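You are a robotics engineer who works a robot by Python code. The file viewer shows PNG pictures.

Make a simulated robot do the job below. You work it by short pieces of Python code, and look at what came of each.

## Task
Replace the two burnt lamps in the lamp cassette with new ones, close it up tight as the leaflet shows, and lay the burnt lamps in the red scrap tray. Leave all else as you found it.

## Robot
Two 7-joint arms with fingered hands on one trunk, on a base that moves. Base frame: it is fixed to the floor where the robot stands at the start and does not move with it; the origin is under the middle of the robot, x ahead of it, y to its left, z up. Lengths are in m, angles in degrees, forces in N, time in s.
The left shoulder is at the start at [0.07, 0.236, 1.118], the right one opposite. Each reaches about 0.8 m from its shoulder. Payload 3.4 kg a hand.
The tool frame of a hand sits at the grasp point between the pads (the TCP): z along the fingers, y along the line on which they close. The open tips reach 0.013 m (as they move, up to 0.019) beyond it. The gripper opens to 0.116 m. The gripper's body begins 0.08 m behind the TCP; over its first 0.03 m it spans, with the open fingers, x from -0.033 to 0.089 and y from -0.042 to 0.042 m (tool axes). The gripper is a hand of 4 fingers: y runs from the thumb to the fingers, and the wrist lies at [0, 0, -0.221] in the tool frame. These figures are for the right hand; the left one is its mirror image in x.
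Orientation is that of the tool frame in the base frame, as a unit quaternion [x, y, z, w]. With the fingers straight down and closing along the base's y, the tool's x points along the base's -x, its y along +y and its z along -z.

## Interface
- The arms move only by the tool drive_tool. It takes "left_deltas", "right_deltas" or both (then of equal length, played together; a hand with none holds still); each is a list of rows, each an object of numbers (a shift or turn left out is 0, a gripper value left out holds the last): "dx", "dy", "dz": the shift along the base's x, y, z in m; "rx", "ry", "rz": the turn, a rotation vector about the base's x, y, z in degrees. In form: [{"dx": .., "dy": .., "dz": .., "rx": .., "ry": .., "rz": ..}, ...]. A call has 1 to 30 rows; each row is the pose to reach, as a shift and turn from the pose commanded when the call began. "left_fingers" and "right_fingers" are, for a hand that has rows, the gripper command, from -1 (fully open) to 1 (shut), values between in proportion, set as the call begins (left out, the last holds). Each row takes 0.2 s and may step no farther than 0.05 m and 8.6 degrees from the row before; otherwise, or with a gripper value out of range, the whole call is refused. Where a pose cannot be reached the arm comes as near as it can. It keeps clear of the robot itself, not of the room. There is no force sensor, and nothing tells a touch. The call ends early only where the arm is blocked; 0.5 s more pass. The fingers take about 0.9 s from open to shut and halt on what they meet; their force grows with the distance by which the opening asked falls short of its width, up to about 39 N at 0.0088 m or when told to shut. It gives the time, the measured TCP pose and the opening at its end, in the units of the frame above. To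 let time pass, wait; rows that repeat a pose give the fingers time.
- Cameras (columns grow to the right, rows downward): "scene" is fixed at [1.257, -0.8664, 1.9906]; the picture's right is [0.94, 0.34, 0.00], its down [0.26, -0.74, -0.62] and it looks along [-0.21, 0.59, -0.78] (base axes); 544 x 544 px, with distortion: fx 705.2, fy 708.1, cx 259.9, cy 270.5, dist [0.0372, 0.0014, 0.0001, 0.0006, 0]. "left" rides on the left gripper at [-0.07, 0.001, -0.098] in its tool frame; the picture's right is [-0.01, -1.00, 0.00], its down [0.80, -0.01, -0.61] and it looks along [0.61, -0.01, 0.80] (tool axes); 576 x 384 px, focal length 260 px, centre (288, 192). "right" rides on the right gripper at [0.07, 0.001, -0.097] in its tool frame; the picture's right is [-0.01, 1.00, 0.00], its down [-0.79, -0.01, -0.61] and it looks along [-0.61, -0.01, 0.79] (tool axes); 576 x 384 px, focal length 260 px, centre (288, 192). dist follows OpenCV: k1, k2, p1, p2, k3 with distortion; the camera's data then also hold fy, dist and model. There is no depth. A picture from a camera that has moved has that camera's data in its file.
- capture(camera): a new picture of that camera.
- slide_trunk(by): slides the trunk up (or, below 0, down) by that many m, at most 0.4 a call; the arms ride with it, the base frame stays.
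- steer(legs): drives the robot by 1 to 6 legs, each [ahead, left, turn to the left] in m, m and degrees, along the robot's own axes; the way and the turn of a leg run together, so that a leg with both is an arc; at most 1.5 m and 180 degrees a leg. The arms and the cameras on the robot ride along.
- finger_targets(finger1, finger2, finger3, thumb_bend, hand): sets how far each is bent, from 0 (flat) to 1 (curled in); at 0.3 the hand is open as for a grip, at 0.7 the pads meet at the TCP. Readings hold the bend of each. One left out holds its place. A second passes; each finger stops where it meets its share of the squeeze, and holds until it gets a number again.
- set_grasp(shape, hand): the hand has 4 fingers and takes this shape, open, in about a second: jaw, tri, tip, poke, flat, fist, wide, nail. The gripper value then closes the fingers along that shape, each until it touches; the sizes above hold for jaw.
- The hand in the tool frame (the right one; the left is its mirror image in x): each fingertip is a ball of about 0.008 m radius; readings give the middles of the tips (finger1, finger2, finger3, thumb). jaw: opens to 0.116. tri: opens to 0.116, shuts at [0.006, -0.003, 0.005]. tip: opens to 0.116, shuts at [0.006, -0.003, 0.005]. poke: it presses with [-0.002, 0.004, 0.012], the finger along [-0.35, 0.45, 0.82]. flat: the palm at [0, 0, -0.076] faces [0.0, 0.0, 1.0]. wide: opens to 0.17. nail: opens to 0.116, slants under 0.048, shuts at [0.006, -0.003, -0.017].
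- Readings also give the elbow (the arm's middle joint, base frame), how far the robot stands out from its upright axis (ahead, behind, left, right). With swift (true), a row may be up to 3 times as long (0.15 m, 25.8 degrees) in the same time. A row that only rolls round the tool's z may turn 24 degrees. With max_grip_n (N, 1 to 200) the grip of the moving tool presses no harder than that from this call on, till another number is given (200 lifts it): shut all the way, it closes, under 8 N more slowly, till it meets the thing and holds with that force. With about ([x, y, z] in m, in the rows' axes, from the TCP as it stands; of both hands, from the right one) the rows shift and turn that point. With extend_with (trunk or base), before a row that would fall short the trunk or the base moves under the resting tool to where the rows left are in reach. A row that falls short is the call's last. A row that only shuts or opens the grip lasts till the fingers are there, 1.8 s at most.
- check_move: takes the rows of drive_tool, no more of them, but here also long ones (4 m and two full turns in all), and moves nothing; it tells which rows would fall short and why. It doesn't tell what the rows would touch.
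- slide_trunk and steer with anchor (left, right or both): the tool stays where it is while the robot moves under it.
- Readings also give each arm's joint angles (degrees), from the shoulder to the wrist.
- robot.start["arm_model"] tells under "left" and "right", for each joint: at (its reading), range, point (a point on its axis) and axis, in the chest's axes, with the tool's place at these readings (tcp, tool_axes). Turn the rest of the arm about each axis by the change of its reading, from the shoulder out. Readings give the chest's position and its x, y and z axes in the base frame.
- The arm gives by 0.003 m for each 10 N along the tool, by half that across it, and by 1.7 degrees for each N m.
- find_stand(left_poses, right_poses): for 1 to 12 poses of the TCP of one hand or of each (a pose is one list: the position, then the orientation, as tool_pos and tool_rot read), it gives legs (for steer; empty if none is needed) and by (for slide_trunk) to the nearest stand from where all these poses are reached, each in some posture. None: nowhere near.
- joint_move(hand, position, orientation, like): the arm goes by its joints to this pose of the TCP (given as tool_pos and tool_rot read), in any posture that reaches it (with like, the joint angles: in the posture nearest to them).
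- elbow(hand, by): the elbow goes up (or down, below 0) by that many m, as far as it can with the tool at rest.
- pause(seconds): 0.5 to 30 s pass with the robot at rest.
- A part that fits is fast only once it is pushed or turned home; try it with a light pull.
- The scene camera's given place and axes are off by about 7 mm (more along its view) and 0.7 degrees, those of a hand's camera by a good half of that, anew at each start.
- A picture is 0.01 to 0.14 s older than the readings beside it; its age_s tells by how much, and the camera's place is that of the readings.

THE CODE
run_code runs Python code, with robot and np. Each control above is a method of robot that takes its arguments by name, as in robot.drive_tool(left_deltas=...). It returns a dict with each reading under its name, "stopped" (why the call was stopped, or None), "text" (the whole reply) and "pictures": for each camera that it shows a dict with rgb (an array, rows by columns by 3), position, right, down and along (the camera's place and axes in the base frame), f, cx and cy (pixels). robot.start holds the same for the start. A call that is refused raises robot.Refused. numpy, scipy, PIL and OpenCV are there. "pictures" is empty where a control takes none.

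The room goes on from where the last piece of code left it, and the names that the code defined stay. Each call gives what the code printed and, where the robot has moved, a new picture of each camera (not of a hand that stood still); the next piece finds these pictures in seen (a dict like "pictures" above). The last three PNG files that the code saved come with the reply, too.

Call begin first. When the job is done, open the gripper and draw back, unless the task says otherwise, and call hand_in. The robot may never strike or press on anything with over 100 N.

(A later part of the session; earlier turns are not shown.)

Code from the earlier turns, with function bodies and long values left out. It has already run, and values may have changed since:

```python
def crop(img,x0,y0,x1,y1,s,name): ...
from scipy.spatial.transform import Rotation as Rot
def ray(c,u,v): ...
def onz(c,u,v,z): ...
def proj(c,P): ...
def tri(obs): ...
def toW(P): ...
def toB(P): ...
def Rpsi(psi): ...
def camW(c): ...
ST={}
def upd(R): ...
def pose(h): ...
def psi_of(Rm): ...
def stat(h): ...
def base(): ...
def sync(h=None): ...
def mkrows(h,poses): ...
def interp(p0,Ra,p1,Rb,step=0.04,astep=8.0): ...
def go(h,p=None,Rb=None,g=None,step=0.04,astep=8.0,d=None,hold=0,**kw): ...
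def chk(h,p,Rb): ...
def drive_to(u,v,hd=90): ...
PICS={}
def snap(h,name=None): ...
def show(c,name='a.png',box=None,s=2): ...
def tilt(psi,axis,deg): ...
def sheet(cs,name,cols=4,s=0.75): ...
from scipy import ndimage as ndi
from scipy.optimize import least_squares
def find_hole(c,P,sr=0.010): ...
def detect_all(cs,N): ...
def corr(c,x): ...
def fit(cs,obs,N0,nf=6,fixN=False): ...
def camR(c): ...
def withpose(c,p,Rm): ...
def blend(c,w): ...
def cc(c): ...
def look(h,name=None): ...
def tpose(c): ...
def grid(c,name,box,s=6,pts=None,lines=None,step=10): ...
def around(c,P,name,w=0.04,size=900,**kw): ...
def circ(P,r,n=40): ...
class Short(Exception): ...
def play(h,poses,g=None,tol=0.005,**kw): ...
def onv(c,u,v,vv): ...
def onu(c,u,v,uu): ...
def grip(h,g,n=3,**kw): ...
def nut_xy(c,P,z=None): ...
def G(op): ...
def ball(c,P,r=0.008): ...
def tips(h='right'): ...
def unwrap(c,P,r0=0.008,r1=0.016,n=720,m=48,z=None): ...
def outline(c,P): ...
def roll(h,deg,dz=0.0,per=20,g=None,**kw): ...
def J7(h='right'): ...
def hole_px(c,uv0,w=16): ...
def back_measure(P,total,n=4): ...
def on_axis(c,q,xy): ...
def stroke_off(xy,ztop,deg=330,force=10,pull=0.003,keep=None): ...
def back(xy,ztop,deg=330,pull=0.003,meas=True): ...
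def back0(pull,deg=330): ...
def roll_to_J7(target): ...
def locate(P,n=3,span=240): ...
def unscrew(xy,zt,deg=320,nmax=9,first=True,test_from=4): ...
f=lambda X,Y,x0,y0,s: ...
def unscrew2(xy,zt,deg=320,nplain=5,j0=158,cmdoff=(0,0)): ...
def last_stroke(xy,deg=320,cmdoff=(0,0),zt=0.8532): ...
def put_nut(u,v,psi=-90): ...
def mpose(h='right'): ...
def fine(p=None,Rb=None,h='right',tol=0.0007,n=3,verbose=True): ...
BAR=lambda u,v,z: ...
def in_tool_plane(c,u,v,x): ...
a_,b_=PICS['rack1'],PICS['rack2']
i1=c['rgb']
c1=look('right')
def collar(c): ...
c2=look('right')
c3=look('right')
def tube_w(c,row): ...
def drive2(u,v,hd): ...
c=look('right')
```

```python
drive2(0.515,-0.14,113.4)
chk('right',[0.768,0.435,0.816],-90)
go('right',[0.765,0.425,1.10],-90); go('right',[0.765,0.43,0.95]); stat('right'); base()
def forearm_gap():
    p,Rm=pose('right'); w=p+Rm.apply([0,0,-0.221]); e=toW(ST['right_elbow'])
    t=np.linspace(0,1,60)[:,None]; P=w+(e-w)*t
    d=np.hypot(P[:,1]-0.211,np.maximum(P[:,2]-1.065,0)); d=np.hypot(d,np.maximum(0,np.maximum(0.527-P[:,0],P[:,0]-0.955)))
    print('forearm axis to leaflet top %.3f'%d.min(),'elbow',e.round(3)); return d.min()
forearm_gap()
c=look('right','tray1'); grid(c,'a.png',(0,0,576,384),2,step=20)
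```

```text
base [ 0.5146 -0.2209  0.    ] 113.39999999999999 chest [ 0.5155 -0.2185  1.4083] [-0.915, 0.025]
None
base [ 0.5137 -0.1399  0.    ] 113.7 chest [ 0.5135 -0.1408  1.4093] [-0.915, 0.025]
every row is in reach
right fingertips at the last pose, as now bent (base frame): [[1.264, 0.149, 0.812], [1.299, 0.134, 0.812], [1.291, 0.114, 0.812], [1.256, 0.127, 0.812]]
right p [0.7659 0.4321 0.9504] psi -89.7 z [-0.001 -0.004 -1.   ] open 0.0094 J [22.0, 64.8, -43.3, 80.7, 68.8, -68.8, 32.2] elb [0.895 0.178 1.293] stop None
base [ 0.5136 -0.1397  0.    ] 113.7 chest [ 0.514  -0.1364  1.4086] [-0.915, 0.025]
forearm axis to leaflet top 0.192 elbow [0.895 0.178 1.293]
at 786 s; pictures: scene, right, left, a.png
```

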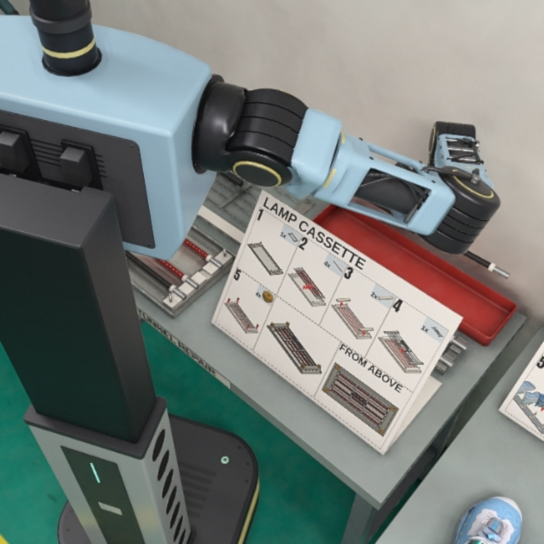

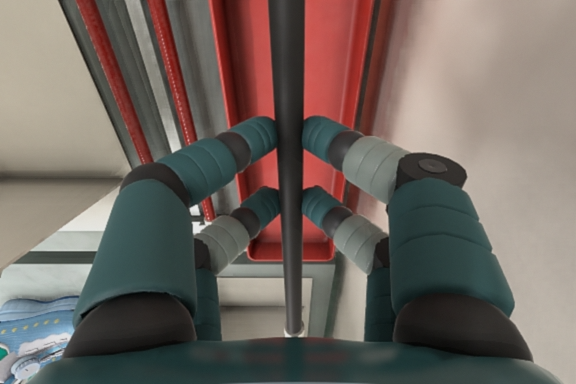

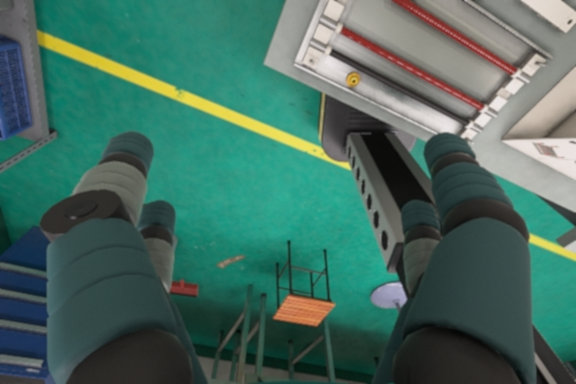

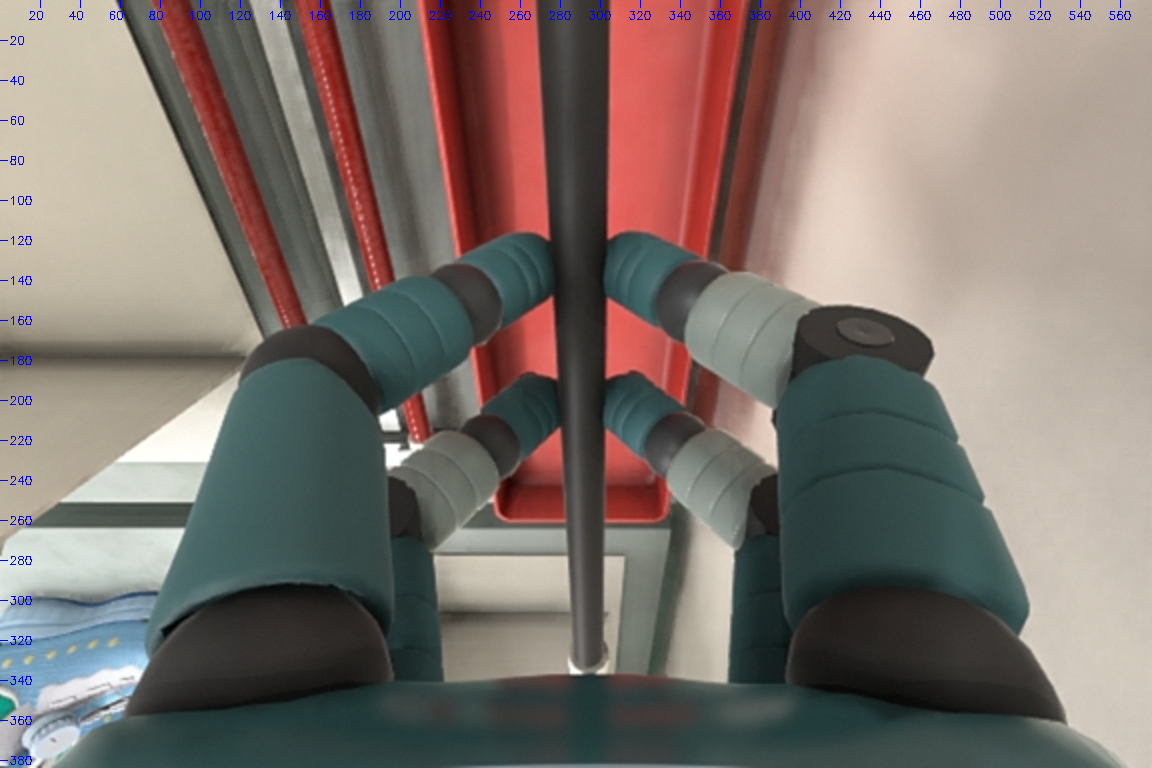

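```python
print('far rim corner',tri([(c,248,260),(b_,306,222.5)]),tri([(c,334,260),(b_,348,223)]))
for z in (0.83,0.835):
    print(z,[onz(c,*p,z).round(4).tolist() for p in ((212.5,5),(228,130),(370.5,5),(355.5,130),(290,260))])
print('floor end',onz(c,270,243,0.803))
print('near rim',onz(a_,370,199,0.833),onz(b_,370,63,0.833), tri([(a_,370,199),(b_,375,63)]))
print('lampB',onz(c,155,5,0.82),onz(c,209,218,0.82),'lampA',onz(c,87,5,0.82),onz(c,146,160,0.82))
print('wall',onz(c,388,5,0.80))
```

```text
far rim corner (array([0.9738, 0.3777, 0.8342]), [0.0013, 0.0013]) (array([0.9748, 0.486 , 0.8349]), [0.0019, 0.0019])
0.83 [[0.7061, 0.3789, 0.83], [0.7968, 0.376, 0.83], [0.7068, 0.4863, 0.83], [0.7973, 0.4898, 0.83], [0.9804, 0.431, 0.83]]
0.835 [[0.7059, 0.3801, 0.835], [0.7945, 0.3773, 0.835], [0.7066, 0.485, 0.835], [0.7951, 0.4884, 0.835], [0.974, 0.431, 0.835]]
floor end [0.9777 0.4031 0.803 ]
near rim [0.5289 0.4181 0.833 ] [0.5286 0.419  0.833 ] (array([0.5377, 0.4254, 0.8216]), [0.0028, 0.0028])
lampB [0.7061 0.3355 0.82  ] [0.9136 0.334  0.82  ] lampA [0.7058 0.2869 0.82  ] [0.8332 0.2856 0.82  ]
wall [0.7079 0.5073 0.8   ]
at 786 s; pictures: none, as the robot has not moved
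```

```python
go('right',[0.771,0.435,0.86],step=0.02); c=fine(n=2); forearm_gap(); stat('right')
go('right',[0.771,0.435,0.825],step=0.007); c1=look('right'); print(tpose(c1)[0])
go('right',[0.771,0.435,0.8175],step=0.0025); c2=look('right'); print(tpose(c2)[0],tips()); forearm_gap(); stat('right')
sheet([c1['rgb'],c2['rgb']],'a.png',2,1.5)
```

```text
fine 2 [-0.5  0.2  0.7] 0.39
forearm axis to leaflet top 0.133 elbow [0.849 0.184 1.241]
right p [0.7724 0.4353 0.859 ] psi -89.7 z [ 0.006  0.001 -1.   ] open 0.0094 J [23.5, 51.0, -46.0, 59.1, 64.0, -60.1, 23.0] elb [0.849 0.184 1.241] stop None
[0.7708 0.4344 0.825 ]
[0.7699 0.4352 0.8173] [[18.6, 11.1, 4.9], [-18.0, 11.4, 4.8], [-19.1, -11.0, 3.7], [18.7, -11.5, 3.6]]
forearm axis to leaflet top 0.116 elbow [0.811 0.194 1.225]
right p [0.7706 0.4354 0.8175] psi -90.0 z [ 0.001  0.004 -1.   ] open 0.0095 J [26.3, 42.2, -46.3, 43.5, 63.8, -54.9, 15.2] elb [0.811 0.194 1.225] stop None
at 791 s; pictures: scene, right, a.png
```

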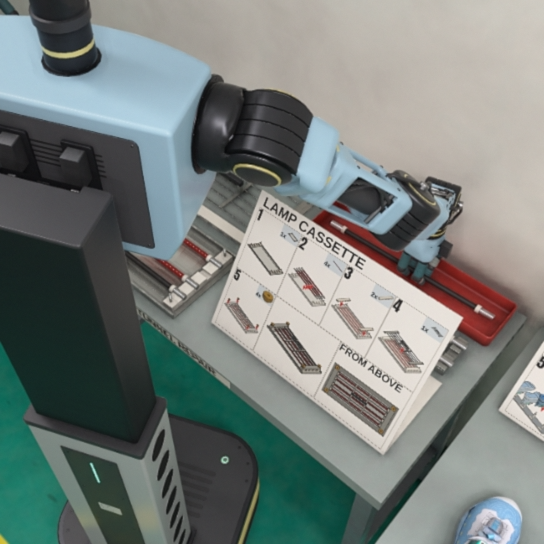

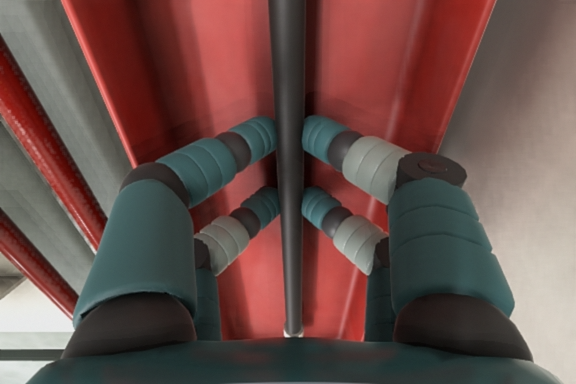

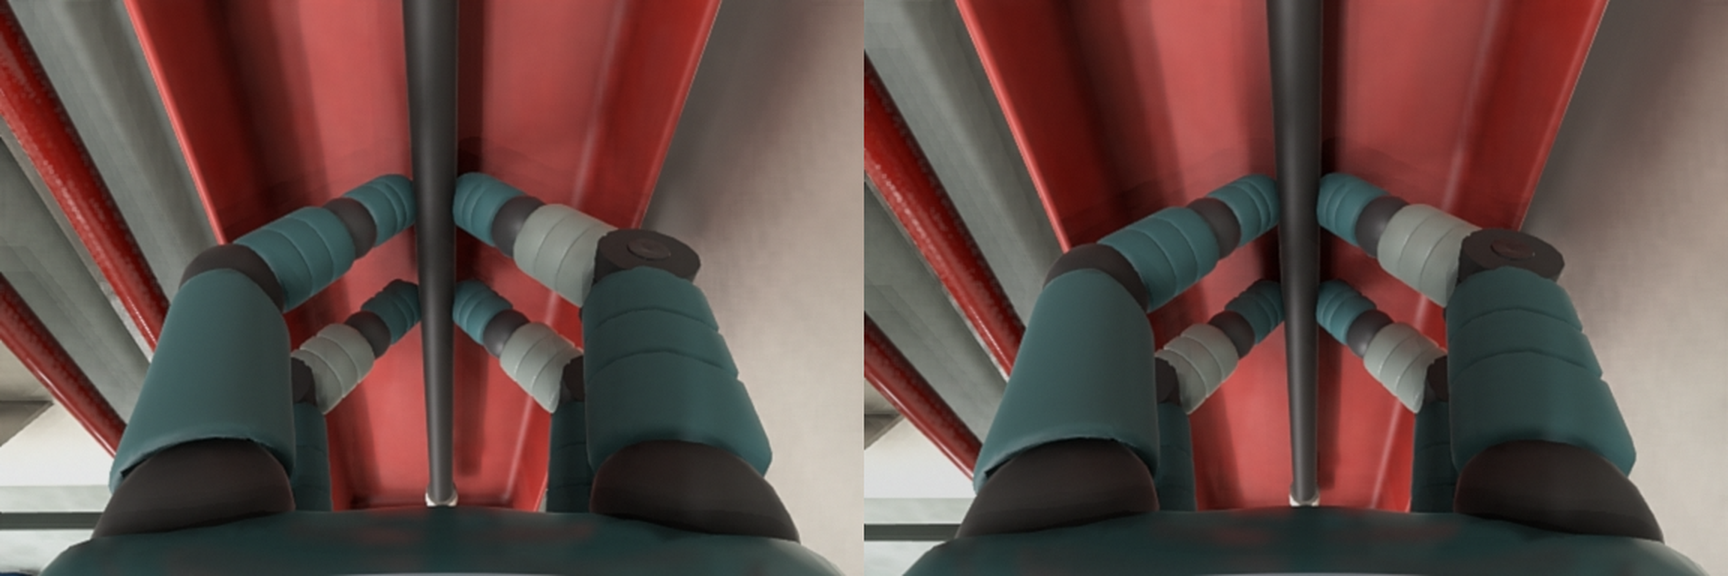

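```python
go('right',d=[0,0,-0.001]); grip('right',G(0.016),n=3); go('right',d=[0,0,0.035],step=0.006)
c=look('right'); 
def lamp_v(c,z,rows=(10,60,170,260),red=False,cols=(240,345)):
    out=[]
    for r_ in rows:
        L=c['rgb'][r_,cols[0]:cols[1]].astype(float)
        m=((L[:,0]>1.5*L[:,1])&(L[:,0]>50)) if red else ((L[:,0]<1.25*L[:,1])&(L.max(1)<120)&(L[:,0]>=L[:,1]-3))
        m=ndi.binary_closing(m,iterations=3); lab,n=ndi.label(m)
        if n==0: continue
        cen=[np.nonzero(lab==i)[0].mean()+cols[0] for i in range(1,n+1) if (lab==i).sum()>5]
        if cen: out.append(onz(c,min(cen,key=lambda x:abs(x-291)),r_,z))
    return np.array(out)
print(lamp_v(c,0.8115)); show(c,'a.png',s=1.5)
```

```text
[[0.7102 0.4326 0.8115]
 [0.73   0.4333 0.8115]
 [0.7929 0.4346 0.8115]
 [0.8829 0.4369 0.8115]]
at 795 s; pictures: scene, right, a.png
```

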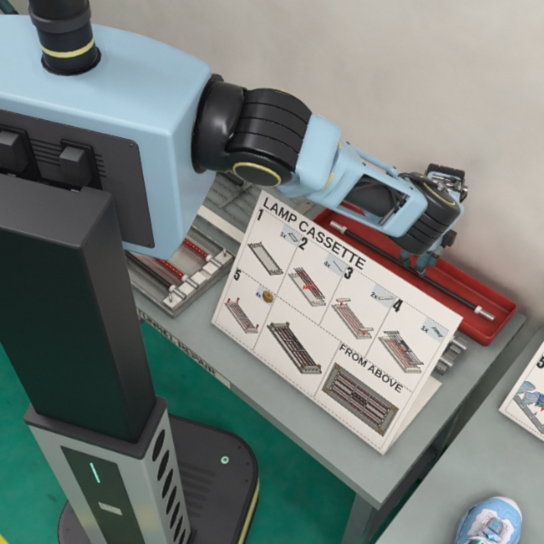

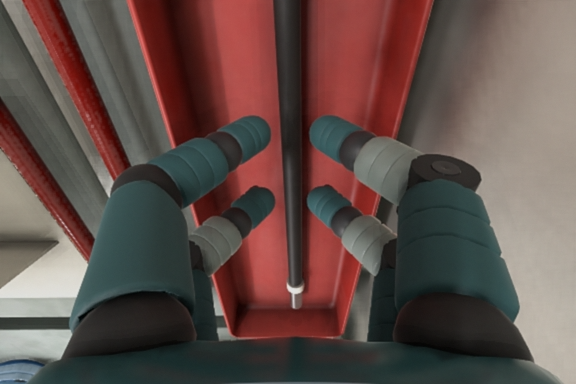

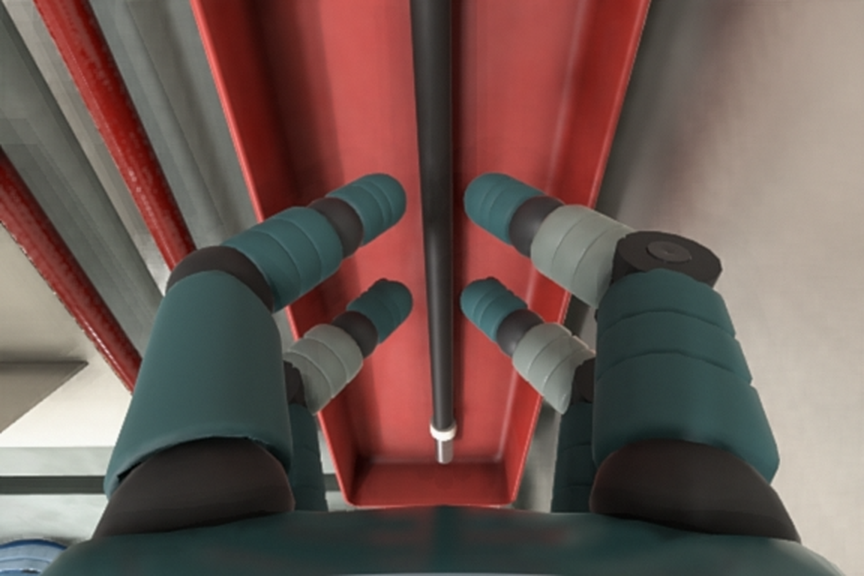

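```python
grip('right',G(0.001),n=2); go('right',[0.7505,0.4125,0.85],step=0.01); c=fine(n=1); print(tips())
go('right',[0.7505,0.4135,0.8225],step=0.005)
go('right',[0.7505,0.441,0.8225],step=0.002)
go('right',d=[0,-0.006,0.002]); go('right',d=[0,0,0.06],step=0.012); grip('right',G(0.06)); c=look('right'); print(lamp_v(c,0.8115,cols=(260,380))); show(c,'a.png',s=1.5); forearm_gap()
```

```text
fine 1 [-0.9  1.2  0.4] 0.5
[[18.3, 5.9, 3.8], [-19.5, 5.1, 5.1], [-19.0, -6.4, 4.0], [18.8, -4.2, 3.7]]
[[0.6951 0.4576 0.8115]
 [0.7193 0.457  0.8115]
 [0.7965 0.4559 0.8115]
 [0.9066 0.4544 0.8115]]
forearm axis to leaflet top 0.148 elbow [0.859 0.186 1.252]
at 808 s; pictures: scene, right, a.png
```

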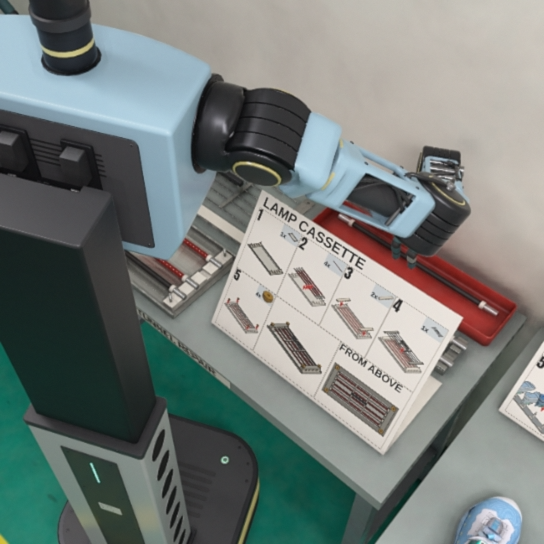

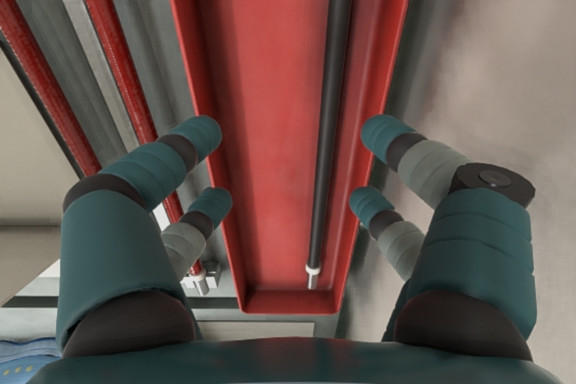

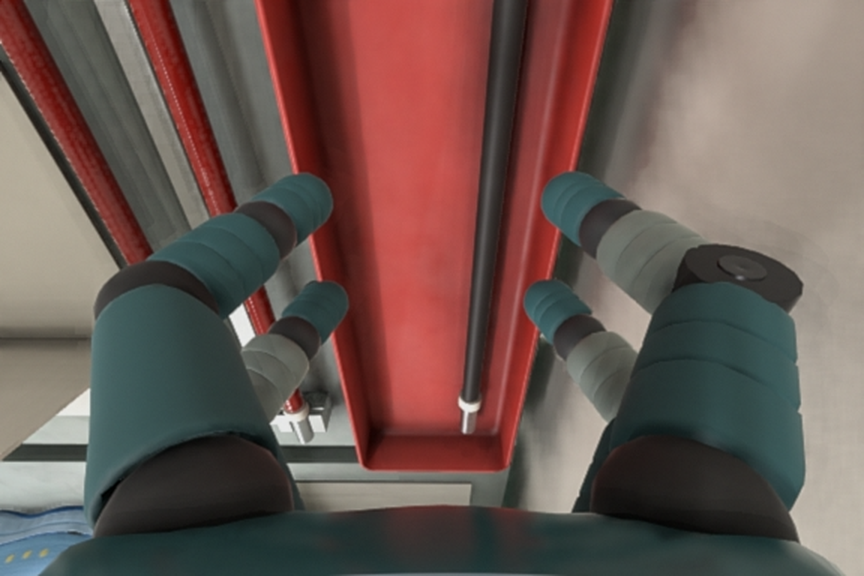

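```python
go('right',[0.75,0.40,0.93],g=G(0.08)); go('right',[0.86,0.335,0.93]); forearm_gap(); stat('right'); cA=look('right','rk3'); grid(cA,'a.png',(190,130,350,250),7)
go('right',[0.60,0.335,0.93]); forearm_gap(); stat('right'); cB=look('right','rk4'); grid(cB,'b.png',(160,0,380,130),6)
```

```text
forearm axis to leaflet top 0.148 elbow [0.946 0.148 1.379]
right p [0.8584 0.3327 0.9264] psi -89.8 z [-0.003 -0.007 -1.   ] open 0.0803 J [0.1, 87.8, -48.2, 94.4, 82.2, -42.5, 32.3] elb [0.946 0.148 1.379] stop None
forearm axis to leaflet top 0.137 elbow [0.852 0.18  1.239]
right p [0.6022 0.3329 0.9323] psi -89.8 z [-0.001 -0.006 -1.   ] open 0.0803 J [21.3, 51.5, -50.5, 99.8, 50.0, -76.8, 62.1] elb [0.852 0.18  1.239] stop None
at 813 s; pictures: scene, right, a.png, b.png
```

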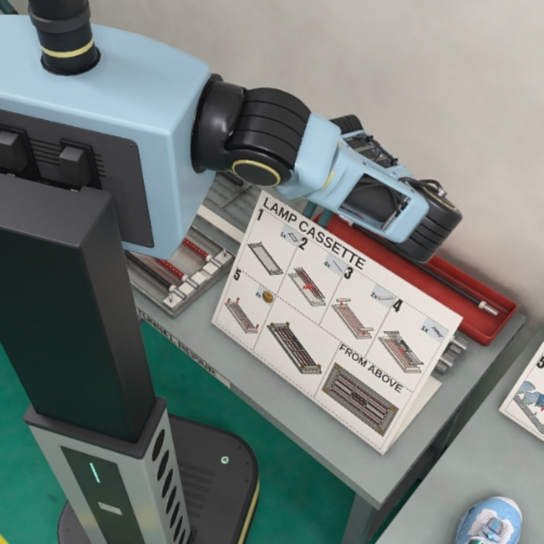

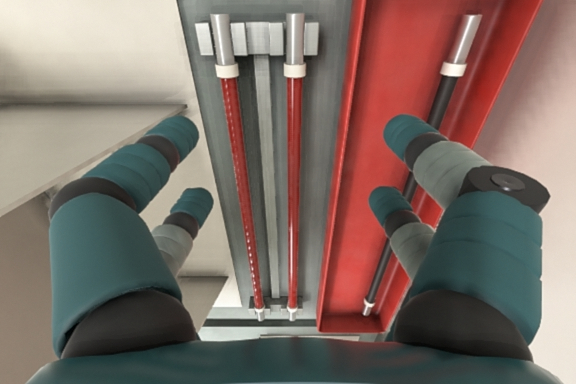

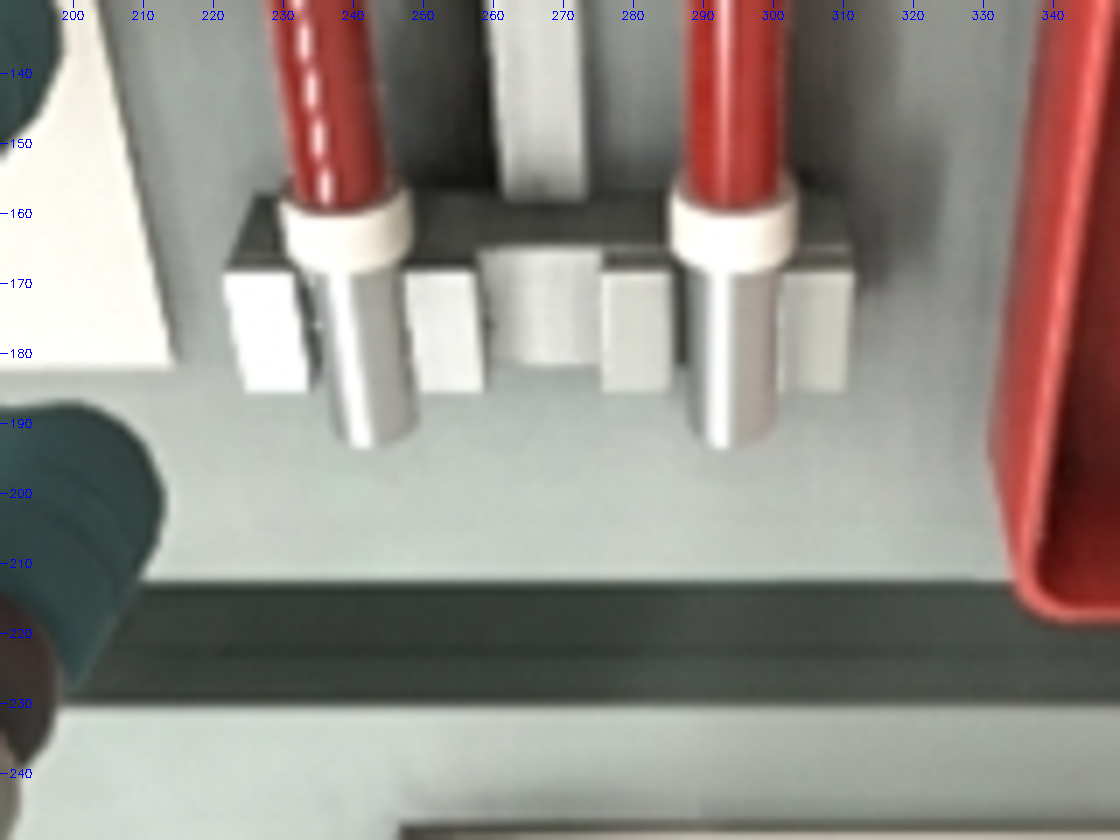

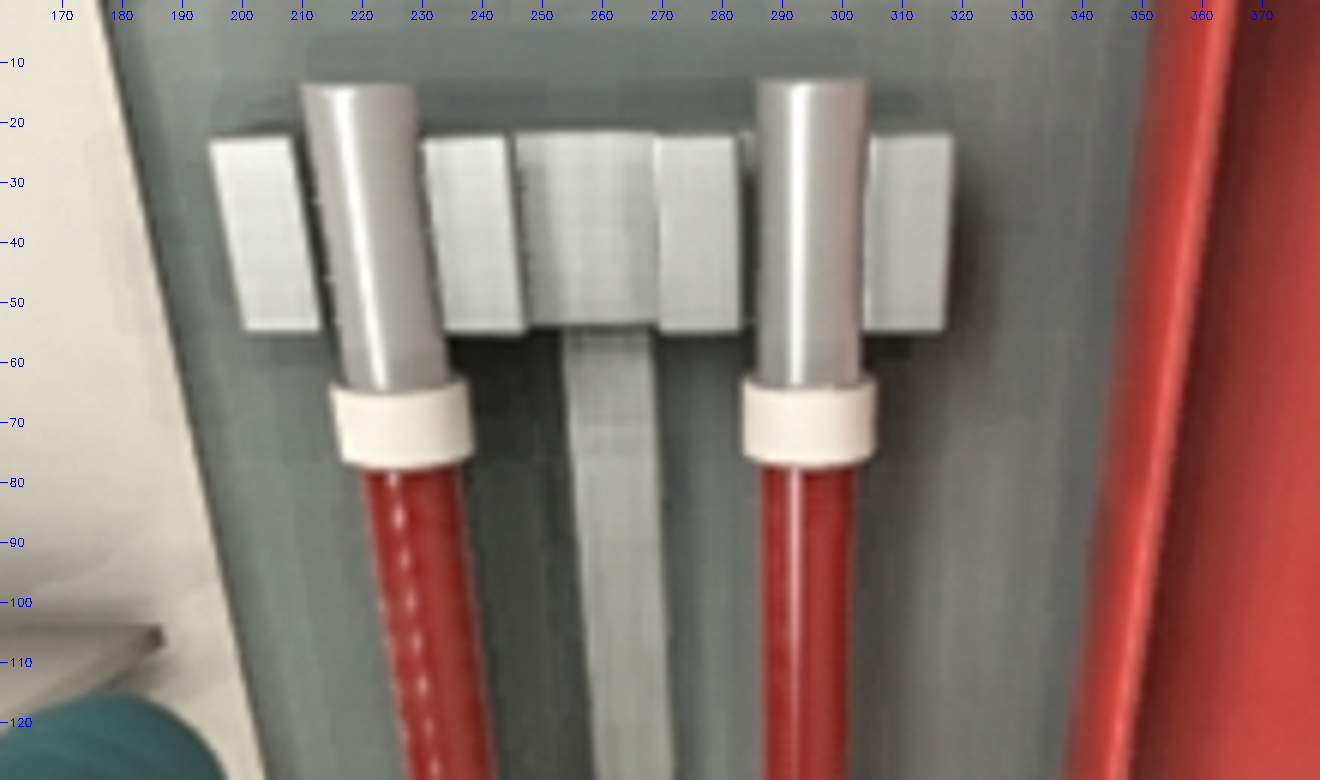

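```python
print('B left',tri([(cB,294.5,69.5),(a_,298.7,227.5),(b_,287.7,101.3)]),'A left',tri([(cB,226.5,69.8),(a_,261,227.5),(b_,246,101.5)]))
print('B right',tri([(cA,294.3,161),(cB,292.5,309.5)]),'A right',tri([(cA,239,161.3),(cB,260,309.7)]))
for z in (0.820,0.824,0.828):
    print(z,onz(cB,294.5,69.5,z),onz(cA,294.3,161,z),onz(cB,226.5,69.8,z),onz(cA,239,161.3,z))
print('rack post',tri([(cB,318,22),(a_,311.7,208.5),(b_,301.7,78)]))
grid(cB,'a.png',(235,280,335,340),12)
```

```text
B left (array([0.5807, 0.3367, 0.8281]), [0.0001, 0.0006, 0.0007]) A left (array([0.5805, 0.2877, 0.8278]), [0.0002, 0.0007, 0.0006])
B right (array([0.9075, 0.3358, 0.8311]), [0.0004, 0.0004]) A right (array([0.9075, 0.2881, 0.8312]), [0.0006, 0.0006])
0.82 [0.5824 0.3367 0.82  ] [0.9141 0.3365 0.82  ] [0.5822 0.2861 0.82  ] [0.9141 0.2861 0.82  ]
0.824 [0.5815 0.3366 0.824 ] [0.9117 0.3364 0.824 ] [0.5813 0.287  0.824 ] [0.9117 0.287  0.824 ]
0.828 [0.5806 0.3366 0.828 ] [0.9093 0.3363 0.828 ] [0.5804 0.2879 0.828 ] [0.9093 0.2879 0.828 ]
rack post (array([0.5527, 0.3524, 0.8228]), [0.0003, 0.0006, 0.0007])
at 813 s; pictures: a.png
```

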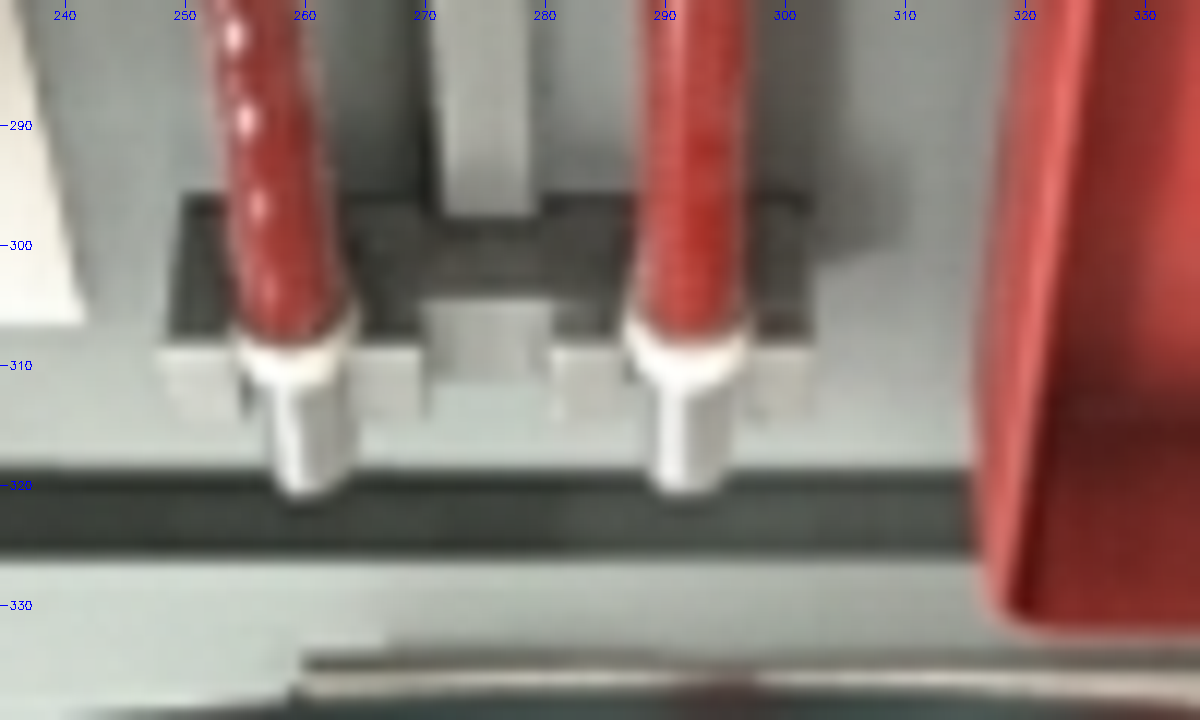

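```python
def red_edges(c,row,u0,half):
    L=c['rgb'][row-1:row+2].astype(float).mean(0); x0=max(0,int(u0-half)); x1=min(576,int(u0+half)+1)
    s_=(L[x0:x1,0]-L[x0:x1,1])/(L[x0:x1].sum(1)+30); m=s_>0.5*np.percentile(s_,90)
    m=ndi.binary_closing(np.pad(m,4),iterations=3)[4:-4]; lab,n=ndi.label(m)
    if n==0 or np.percentile(s_,90)<0.15: return None
    i=min(range(1,n+1),key=lambda i:abs(np.nonzero(lab==i)[0].mean()+x0-u0)); idx=np.nonzero(lab==i)[0]
    a,b=idx[0],idx[-1]
    if a==0 or b==len(s_)-1: return None
    th=0.5*np.percentile(s_,90)
    ea=a-1+(th-s_[a-1])/(s_[a]-s_[a-1]); eb=b+(s_[b]-th)/(s_[b]-s_[b+1])
    return x0+ea,x0+eb
def fit_lamp(cs,v0,z0,rows=(10,30,50,70,90)):
    ob=[]
    for c in cs:
        for r_ in rows:
            us=np.linspace(c['position'][0]-0.03,c['position'][0]+0.3,200); q=proj(c,np.stack([us,0*us+v0,0*us+z0],1)); k=np.argmin(abs(q[:,1]-r_))
            kk=c['f']/((np.array([us[k],v0,z0])-c['position'])@c['along'])
            e=red_edges(c,r_,q[k,0],0.018*kk)
            if e is None: continue
            ob.append((c['position'],ray(c,e[0],r_)[1],ray(c,e[1],r_)[1]))
    def res(x):
        out=[]
        for o,d1,d2 in ob:
            for d,sg in((d1,1),(d2,-1)):
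                n=np.array([-d[2],d[1]]);n/=np.linalg.norm(n); out.append(n@(x[:2]-o[1:])-sg*x[2])
        return np.array(out)
    s_=least_squares(res,[v0,z0,0.006],loss='soft_l1',f_scale=0.0005); print(len(ob),s_.x,np.std(s_.fun).round(4)); return s_.x
views_=[]
for v_,z_ in ((0.42,0.90),(0.38,0.885),(0.336,0.885),(0.31,0.89)):
    go('right',[0.755,v_,z_],hold=1); forearm_gap(); views_.append(look('right'))
stat('right')
LB=fit_lamp(views_,0.3365,0.824); LA=fit_lamp(views_,0.287,0.824)
```

```text
forearm axis to leaflet top 0.154 elbow [0.875 0.178 1.263]
forearm axis to leaflet top 0.134 elbow [0.89  0.16  1.271]
forearm axis to leaflet top 0.116 elbow [0.917 0.147 1.29 ]
forearm axis to leaflet top 0.104 elbow [0.925 0.139 1.305]
right p [0.7553 0.3099 0.8877] psi -89.8 z [-0.001 -0.006 -1.   ] open 0.0803 J [1.5, 71.4, -45.4, 99.2, 58.7, -53.4, 51.3] elb [0.925 0.139 1.305] stop None
20 [0.3374 0.8237 0.0056] 0.0002
20 [0.288  0.8231 0.0055] 0.0002
at 818 s; pictures: scene, right
```

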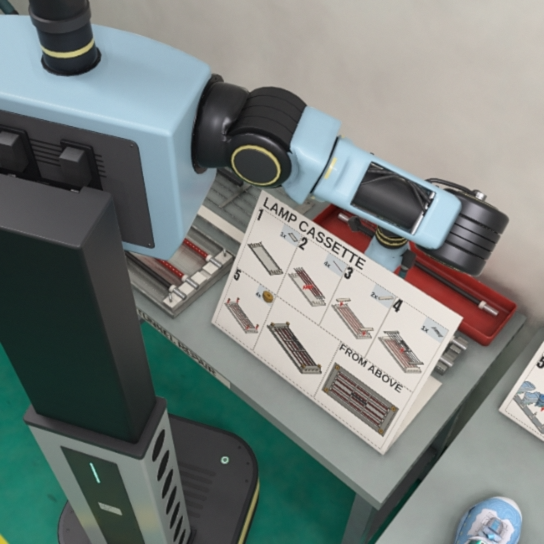

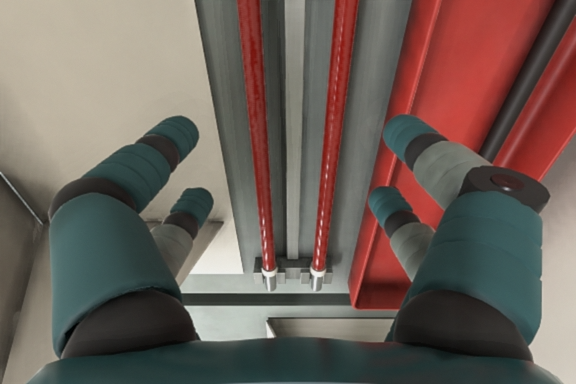

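```python
go('right',[0.767,0.3372,0.875],g=G(0.019)); go('right',[0.767,0.3372,0.848],step=0.01); c=fine(Rb=-90,n=3); forearm_gap()
print(lamp_v(c,0.8235,red=True,rows=(10,60,170,260,290),cols=(260,320)))
go('right',[0.767,0.3372,0.8275],step=0.004); c=fine(n=1); forearm_gap(); i1=c['rgb']
grip('right',1.0,n=5,max_grip_n=9); print(tips(),ST['right_opening'])
c=look('right','new1_ref'); print(tpose(c)[0],psi_of(tpose(c)[1]))
go('right',d=[0,0,0.018],step=0.003); c1=look('right'); print(tpose(c1)[0],tips())
sheet([i1,c['rgb'],c1['rgb']],'a.png',2,1.5)
```

```text
fine 1 [-0.5 -0.4 -0. ] 0.27
forearm axis to leaflet top 0.095 elbow [0.9   0.146 1.269]
[[0.7071 0.338  0.8235]
 [0.7244 0.3377 0.8235]
 [0.7797 0.3375 0.8235]
 [0.8586 0.3373 0.8235]
 [0.8982 0.3367 0.8235]]
fine 1 [-0.3 -0.1 -2.2] 0.5
forearm axis to leaflet top 0.082 elbow [0.894 0.144 1.256]
[[18.5, 10.5, 5.1], [-18.2, 10.8, 3.8], [-19.0, -12.2, 3.5], [19.3, -12.1, 4.3]] 0.008
[0.7672 0.3371 0.8296] -90.34593640066491
[0.7673 0.3374 0.8464] [[18.5, 10.5, 5.1], [-18.2, 10.8, 3.8], [-19.0, -12.2, 3.5], [19.3, -12.1, 4.3]]
at 828 s; pictures: scene, right, a.png
```

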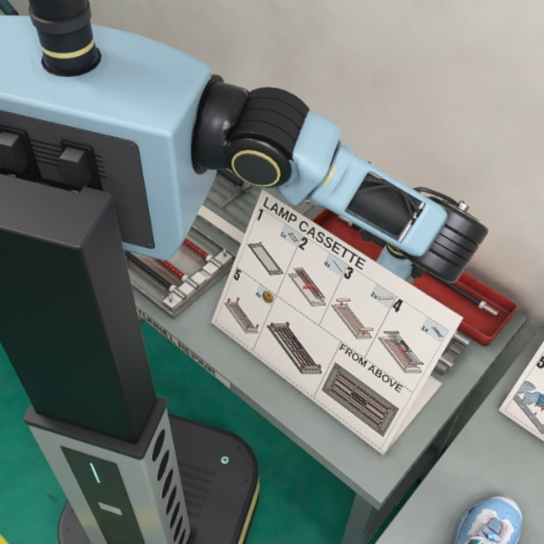

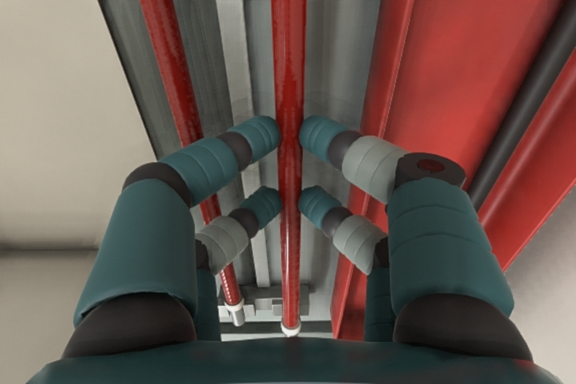

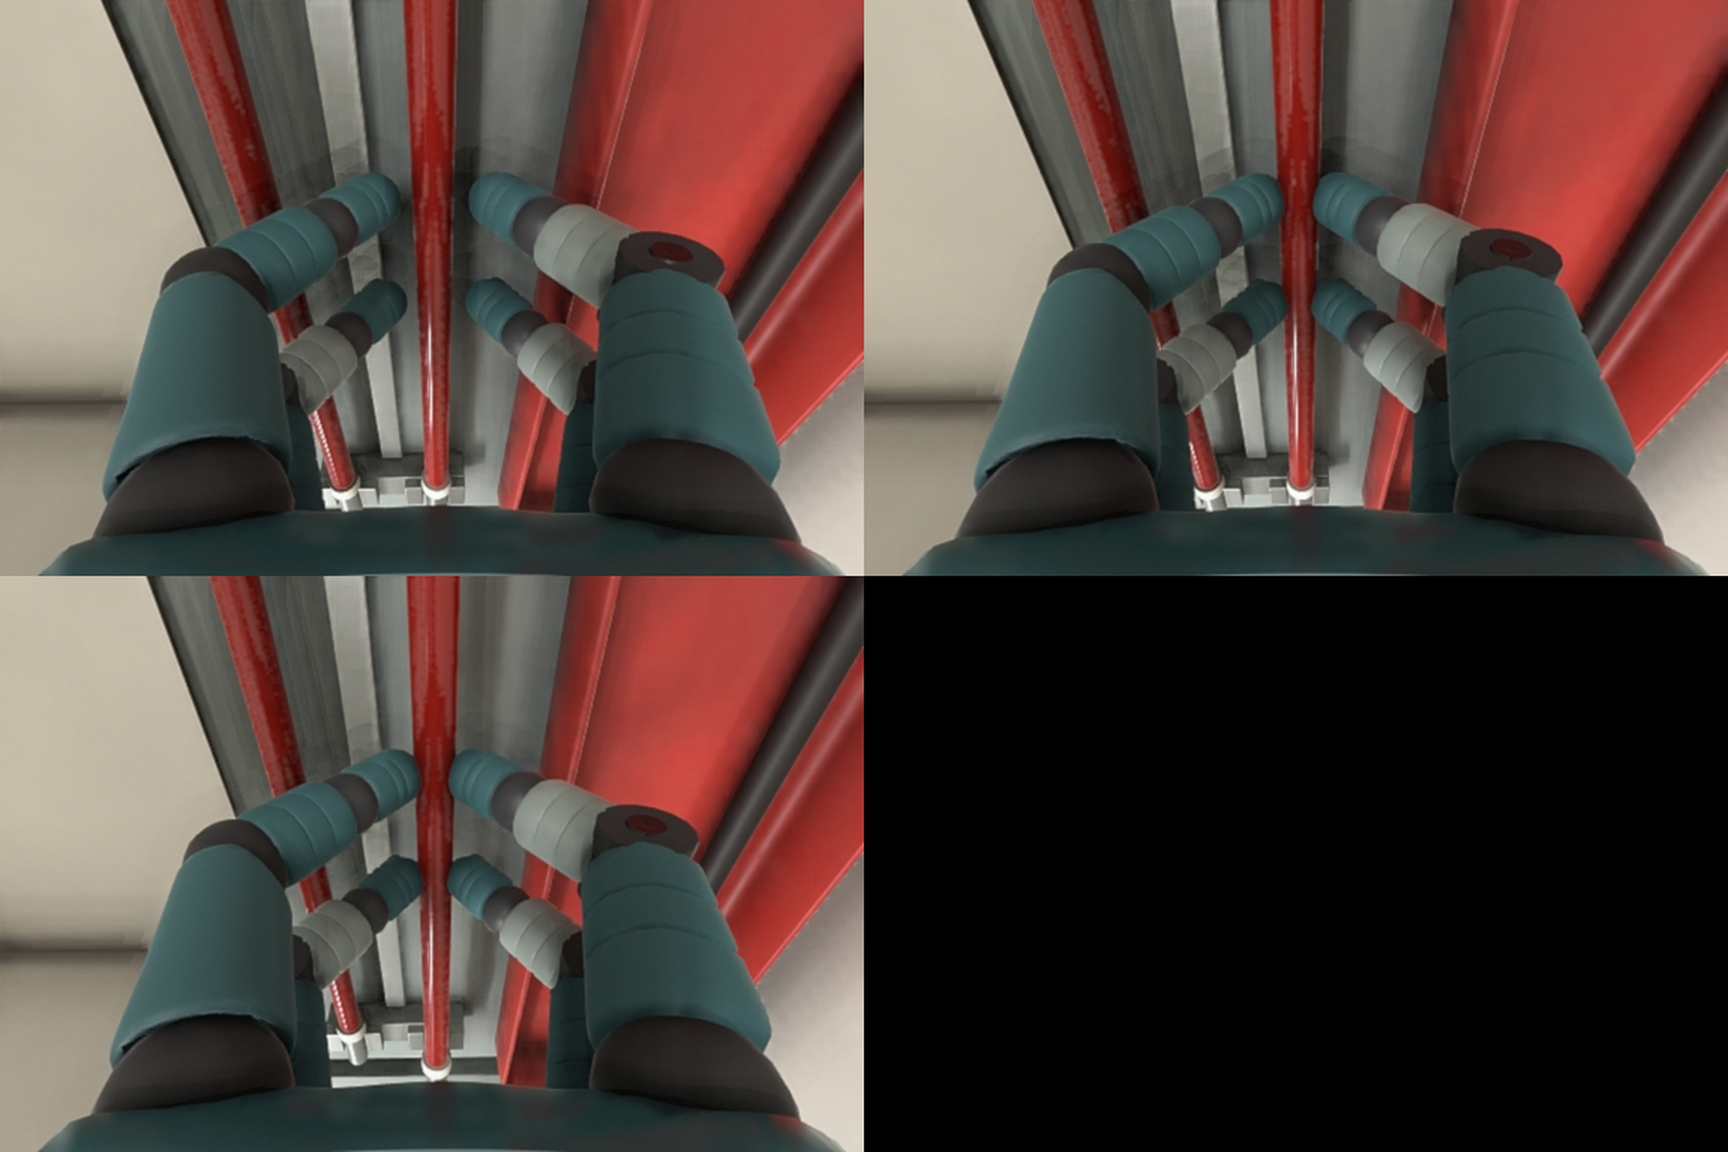

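```python
go('right',d=[0,0,-0.0175],step=0.003); c=look('right'); print(tpose(c)[0])
grip('right',G(0.018),n=3)
for k in range(4):
    p,Rm,c=mpose(); print(p)
    if abs(p[2]-0.8268)<0.0006: break
    go('right',d=[0,0,0.7*(0.8268-p[2])],step=0.002)
grip('right',1.0,n=5,max_grip_n=9); print(tips(),ST['right_opening'])
c=look('right','new1_ref'); print(tpose(c)[0],psi_of(tpose(c)[1]))
go('right',d=[0,0,0.018],step=0.003); c1=look('right'); print(tpose(c1)[0],tips())
sheet([grid(k,None,(270,305,315,345),10) for k in (PICS['lamp_ref'],c,c1)],'a.png',3,1)
```

```text
[0.7673 0.337  0.8295]
[0.7672 0.3355 0.8287]
[0.7677 0.3375 0.827 ]
[[19.1, 11.7, 3.7], [-18.9, 11.4, 3.9], [-19.0, -12.5, 4.1], [17.8, -12.9, 4.5]] 0.0087
[0.7677 0.3374 0.8267] -90.27698338562928
[0.7671 0.3371 0.846 ] [[19.1, 11.7, 3.7], [-18.9, 11.4, 3.9], [-19.0, -12.5, 4.1], [17.8, -12.9, 4.5]]
at 835 s; pictures: scene, a.png
```

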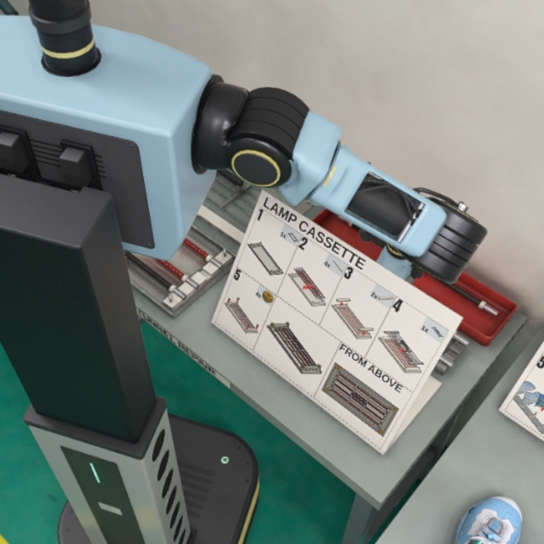

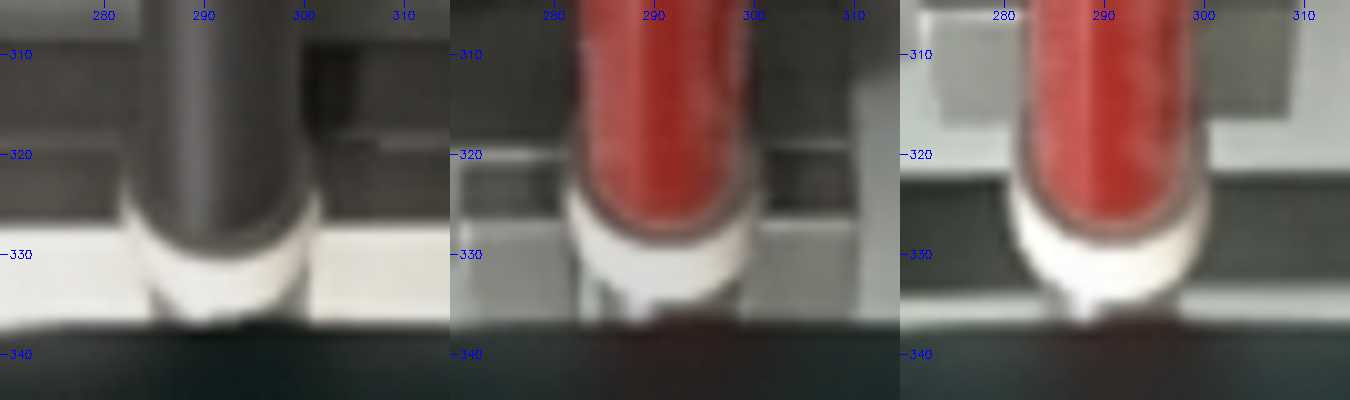

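```python
go('right',d=[0,0.01,0.04],step=0.012); go('right',[0.74,0.345,1.12],step=0.035); forearm_gap(); stat('right')
drive2(0.09,-0.30,113.6); stat('right')
go('right',[0.278,0.16,1.10]); upd(robot.slide_trunk(by=-0.12)); sync(); stat('right'); base()
go('right',[0.2777,0.135,0.87],-90,step=0.03); c=fine(n=2); stat('right')
grid(c,'a.png',(0,0,576,384),2,step=40)
```

```text
forearm axis to leaflet top 0.307 elbow [0.944 0.141 1.453]
right p [0.7416 0.3438 1.122 ] psi -90.3 z [ 0.     0.008 -1.   ] open 0.0088 J [14.8, 101.5, -33.0, 122.6, 89.5, -68.7, 52.0] elb [0.944 0.141 1.453] stop None
base [ 0.5137 -0.1398  0.    ] 113.7 chest [ 0.5138 -0.1372  1.4093] [-0.915, 0.025]
None
base [ 0.0936 -0.2997  0.    ] 114.1 chest [ 0.09   -0.299   1.4086] [-0.915, 0.025]
right p [0.3157 0.1822 1.1218] psi -90.1 z [ 0.003  0.007 -1.   ] open 0.0092 J [14.7, 101.3, -33.0, 122.4, 89.4, -68.8, 52.0] elb [ 0.521 -0.019  1.451] stop None
right p [0.278  0.1625 0.9775] psi -90.1 z [ 0.003  0.007 -1.   ] open 0.0092 J [13.3, 91.5, -32.2, 126.0, 79.3, -73.8, 61.1] elb [ 0.521 -0.009  1.286] stop None
base [ 0.0936 -0.2997  0.    ] 114.1 chest [ 0.0904 -0.2981  1.2911] [-0.795, 0.145]
fine 2 [-0.9  0.1  0.3] 0.19
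right p [0.2789 0.1342 0.8691] psi -90.1 z [ 0.002  0.002 -1.   ] open 0.0091 J [5.2, 80.1, -40.8, 120.0, 61.4, -65.9, 64.3] elb [ 0.511 -0.01   1.228] stop None
at 848 s; pictures: scene, right, left, a.png
```

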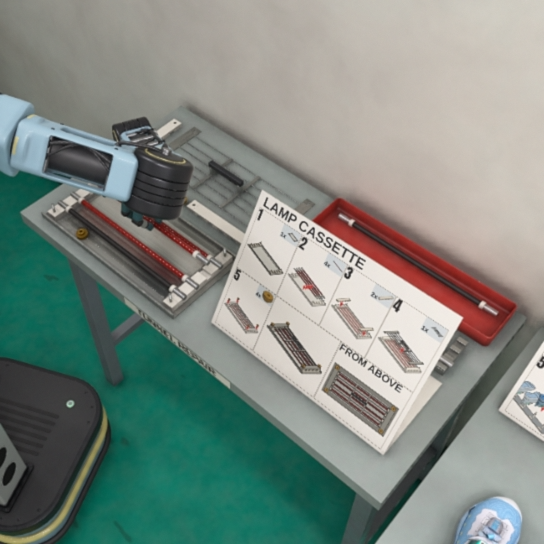

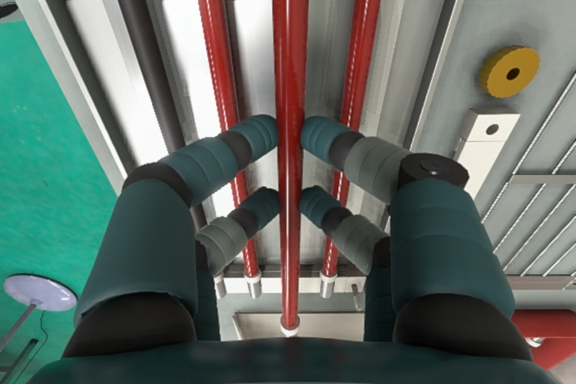

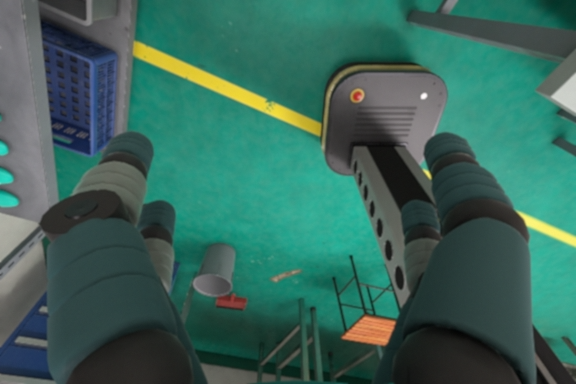

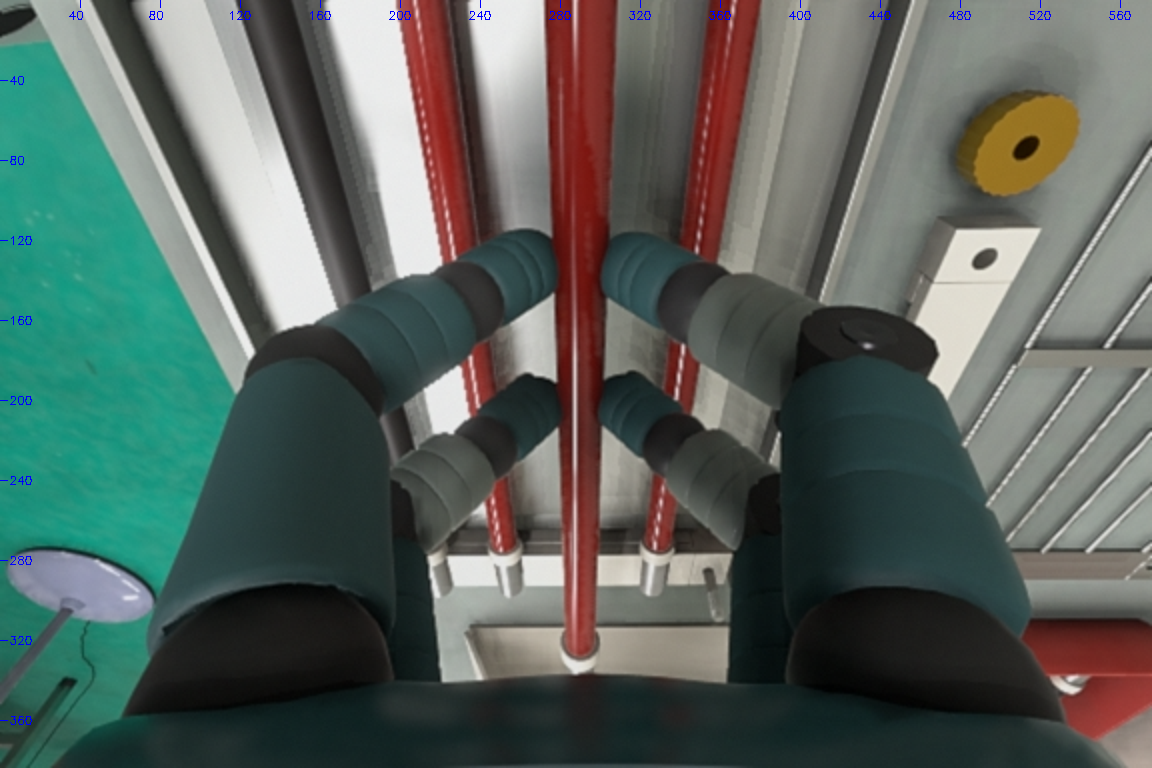

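```python
stat('left')
go('left',[-0.15,-0.05,1.05],90); stat('left')
go('left',[-0.02,0.06,1.0],180); stat('left')
go('left',[0.075,0.12,0.935],180,g=-0.6); stat('left')
cl=snap('left'); show(cl,'a.png',s=2)
```

```text
left p [-0.3997 -0.1238  1.1155] psi 24.0 z [ 0.001 -0.003 -1.   ] open 0.116 J [93.0, 92.0, -84.1, 123.3, -85.1, 97.5, -58.4] elb [-0.41  -0.426  1.297] stop None
left p [-0.1506 -0.0489  1.0472] psi 89.9 z [ 0.  0. -1.] open 0.116 J [84.9, 48.1, -89.4, 133.7, -94.9, 90.0, 61.5] elb [-0.404 -0.221  1.269] stop None
left p [-0.0211  0.0594  1.0005] psi -180.0 z [-0.004 -0.002 -1.   ] open 0.116 J [77.3, 11.1, -90.1, 99.5, -102.7, 89.7, 154.6] elb [-0.284 -0.099  1.232] stop None
left p [0.0748 0.1196 0.9339] psi 180.0 z [-0.004 -0.002 -1.   ] open 0.0929 J [71.1, -15.0, -94.7, 63.6, -106.6, 82.4, 146.5] elb [-0.16  -0.074  1.203] stop None
at 855 s; pictures: scene, left, a.png
```

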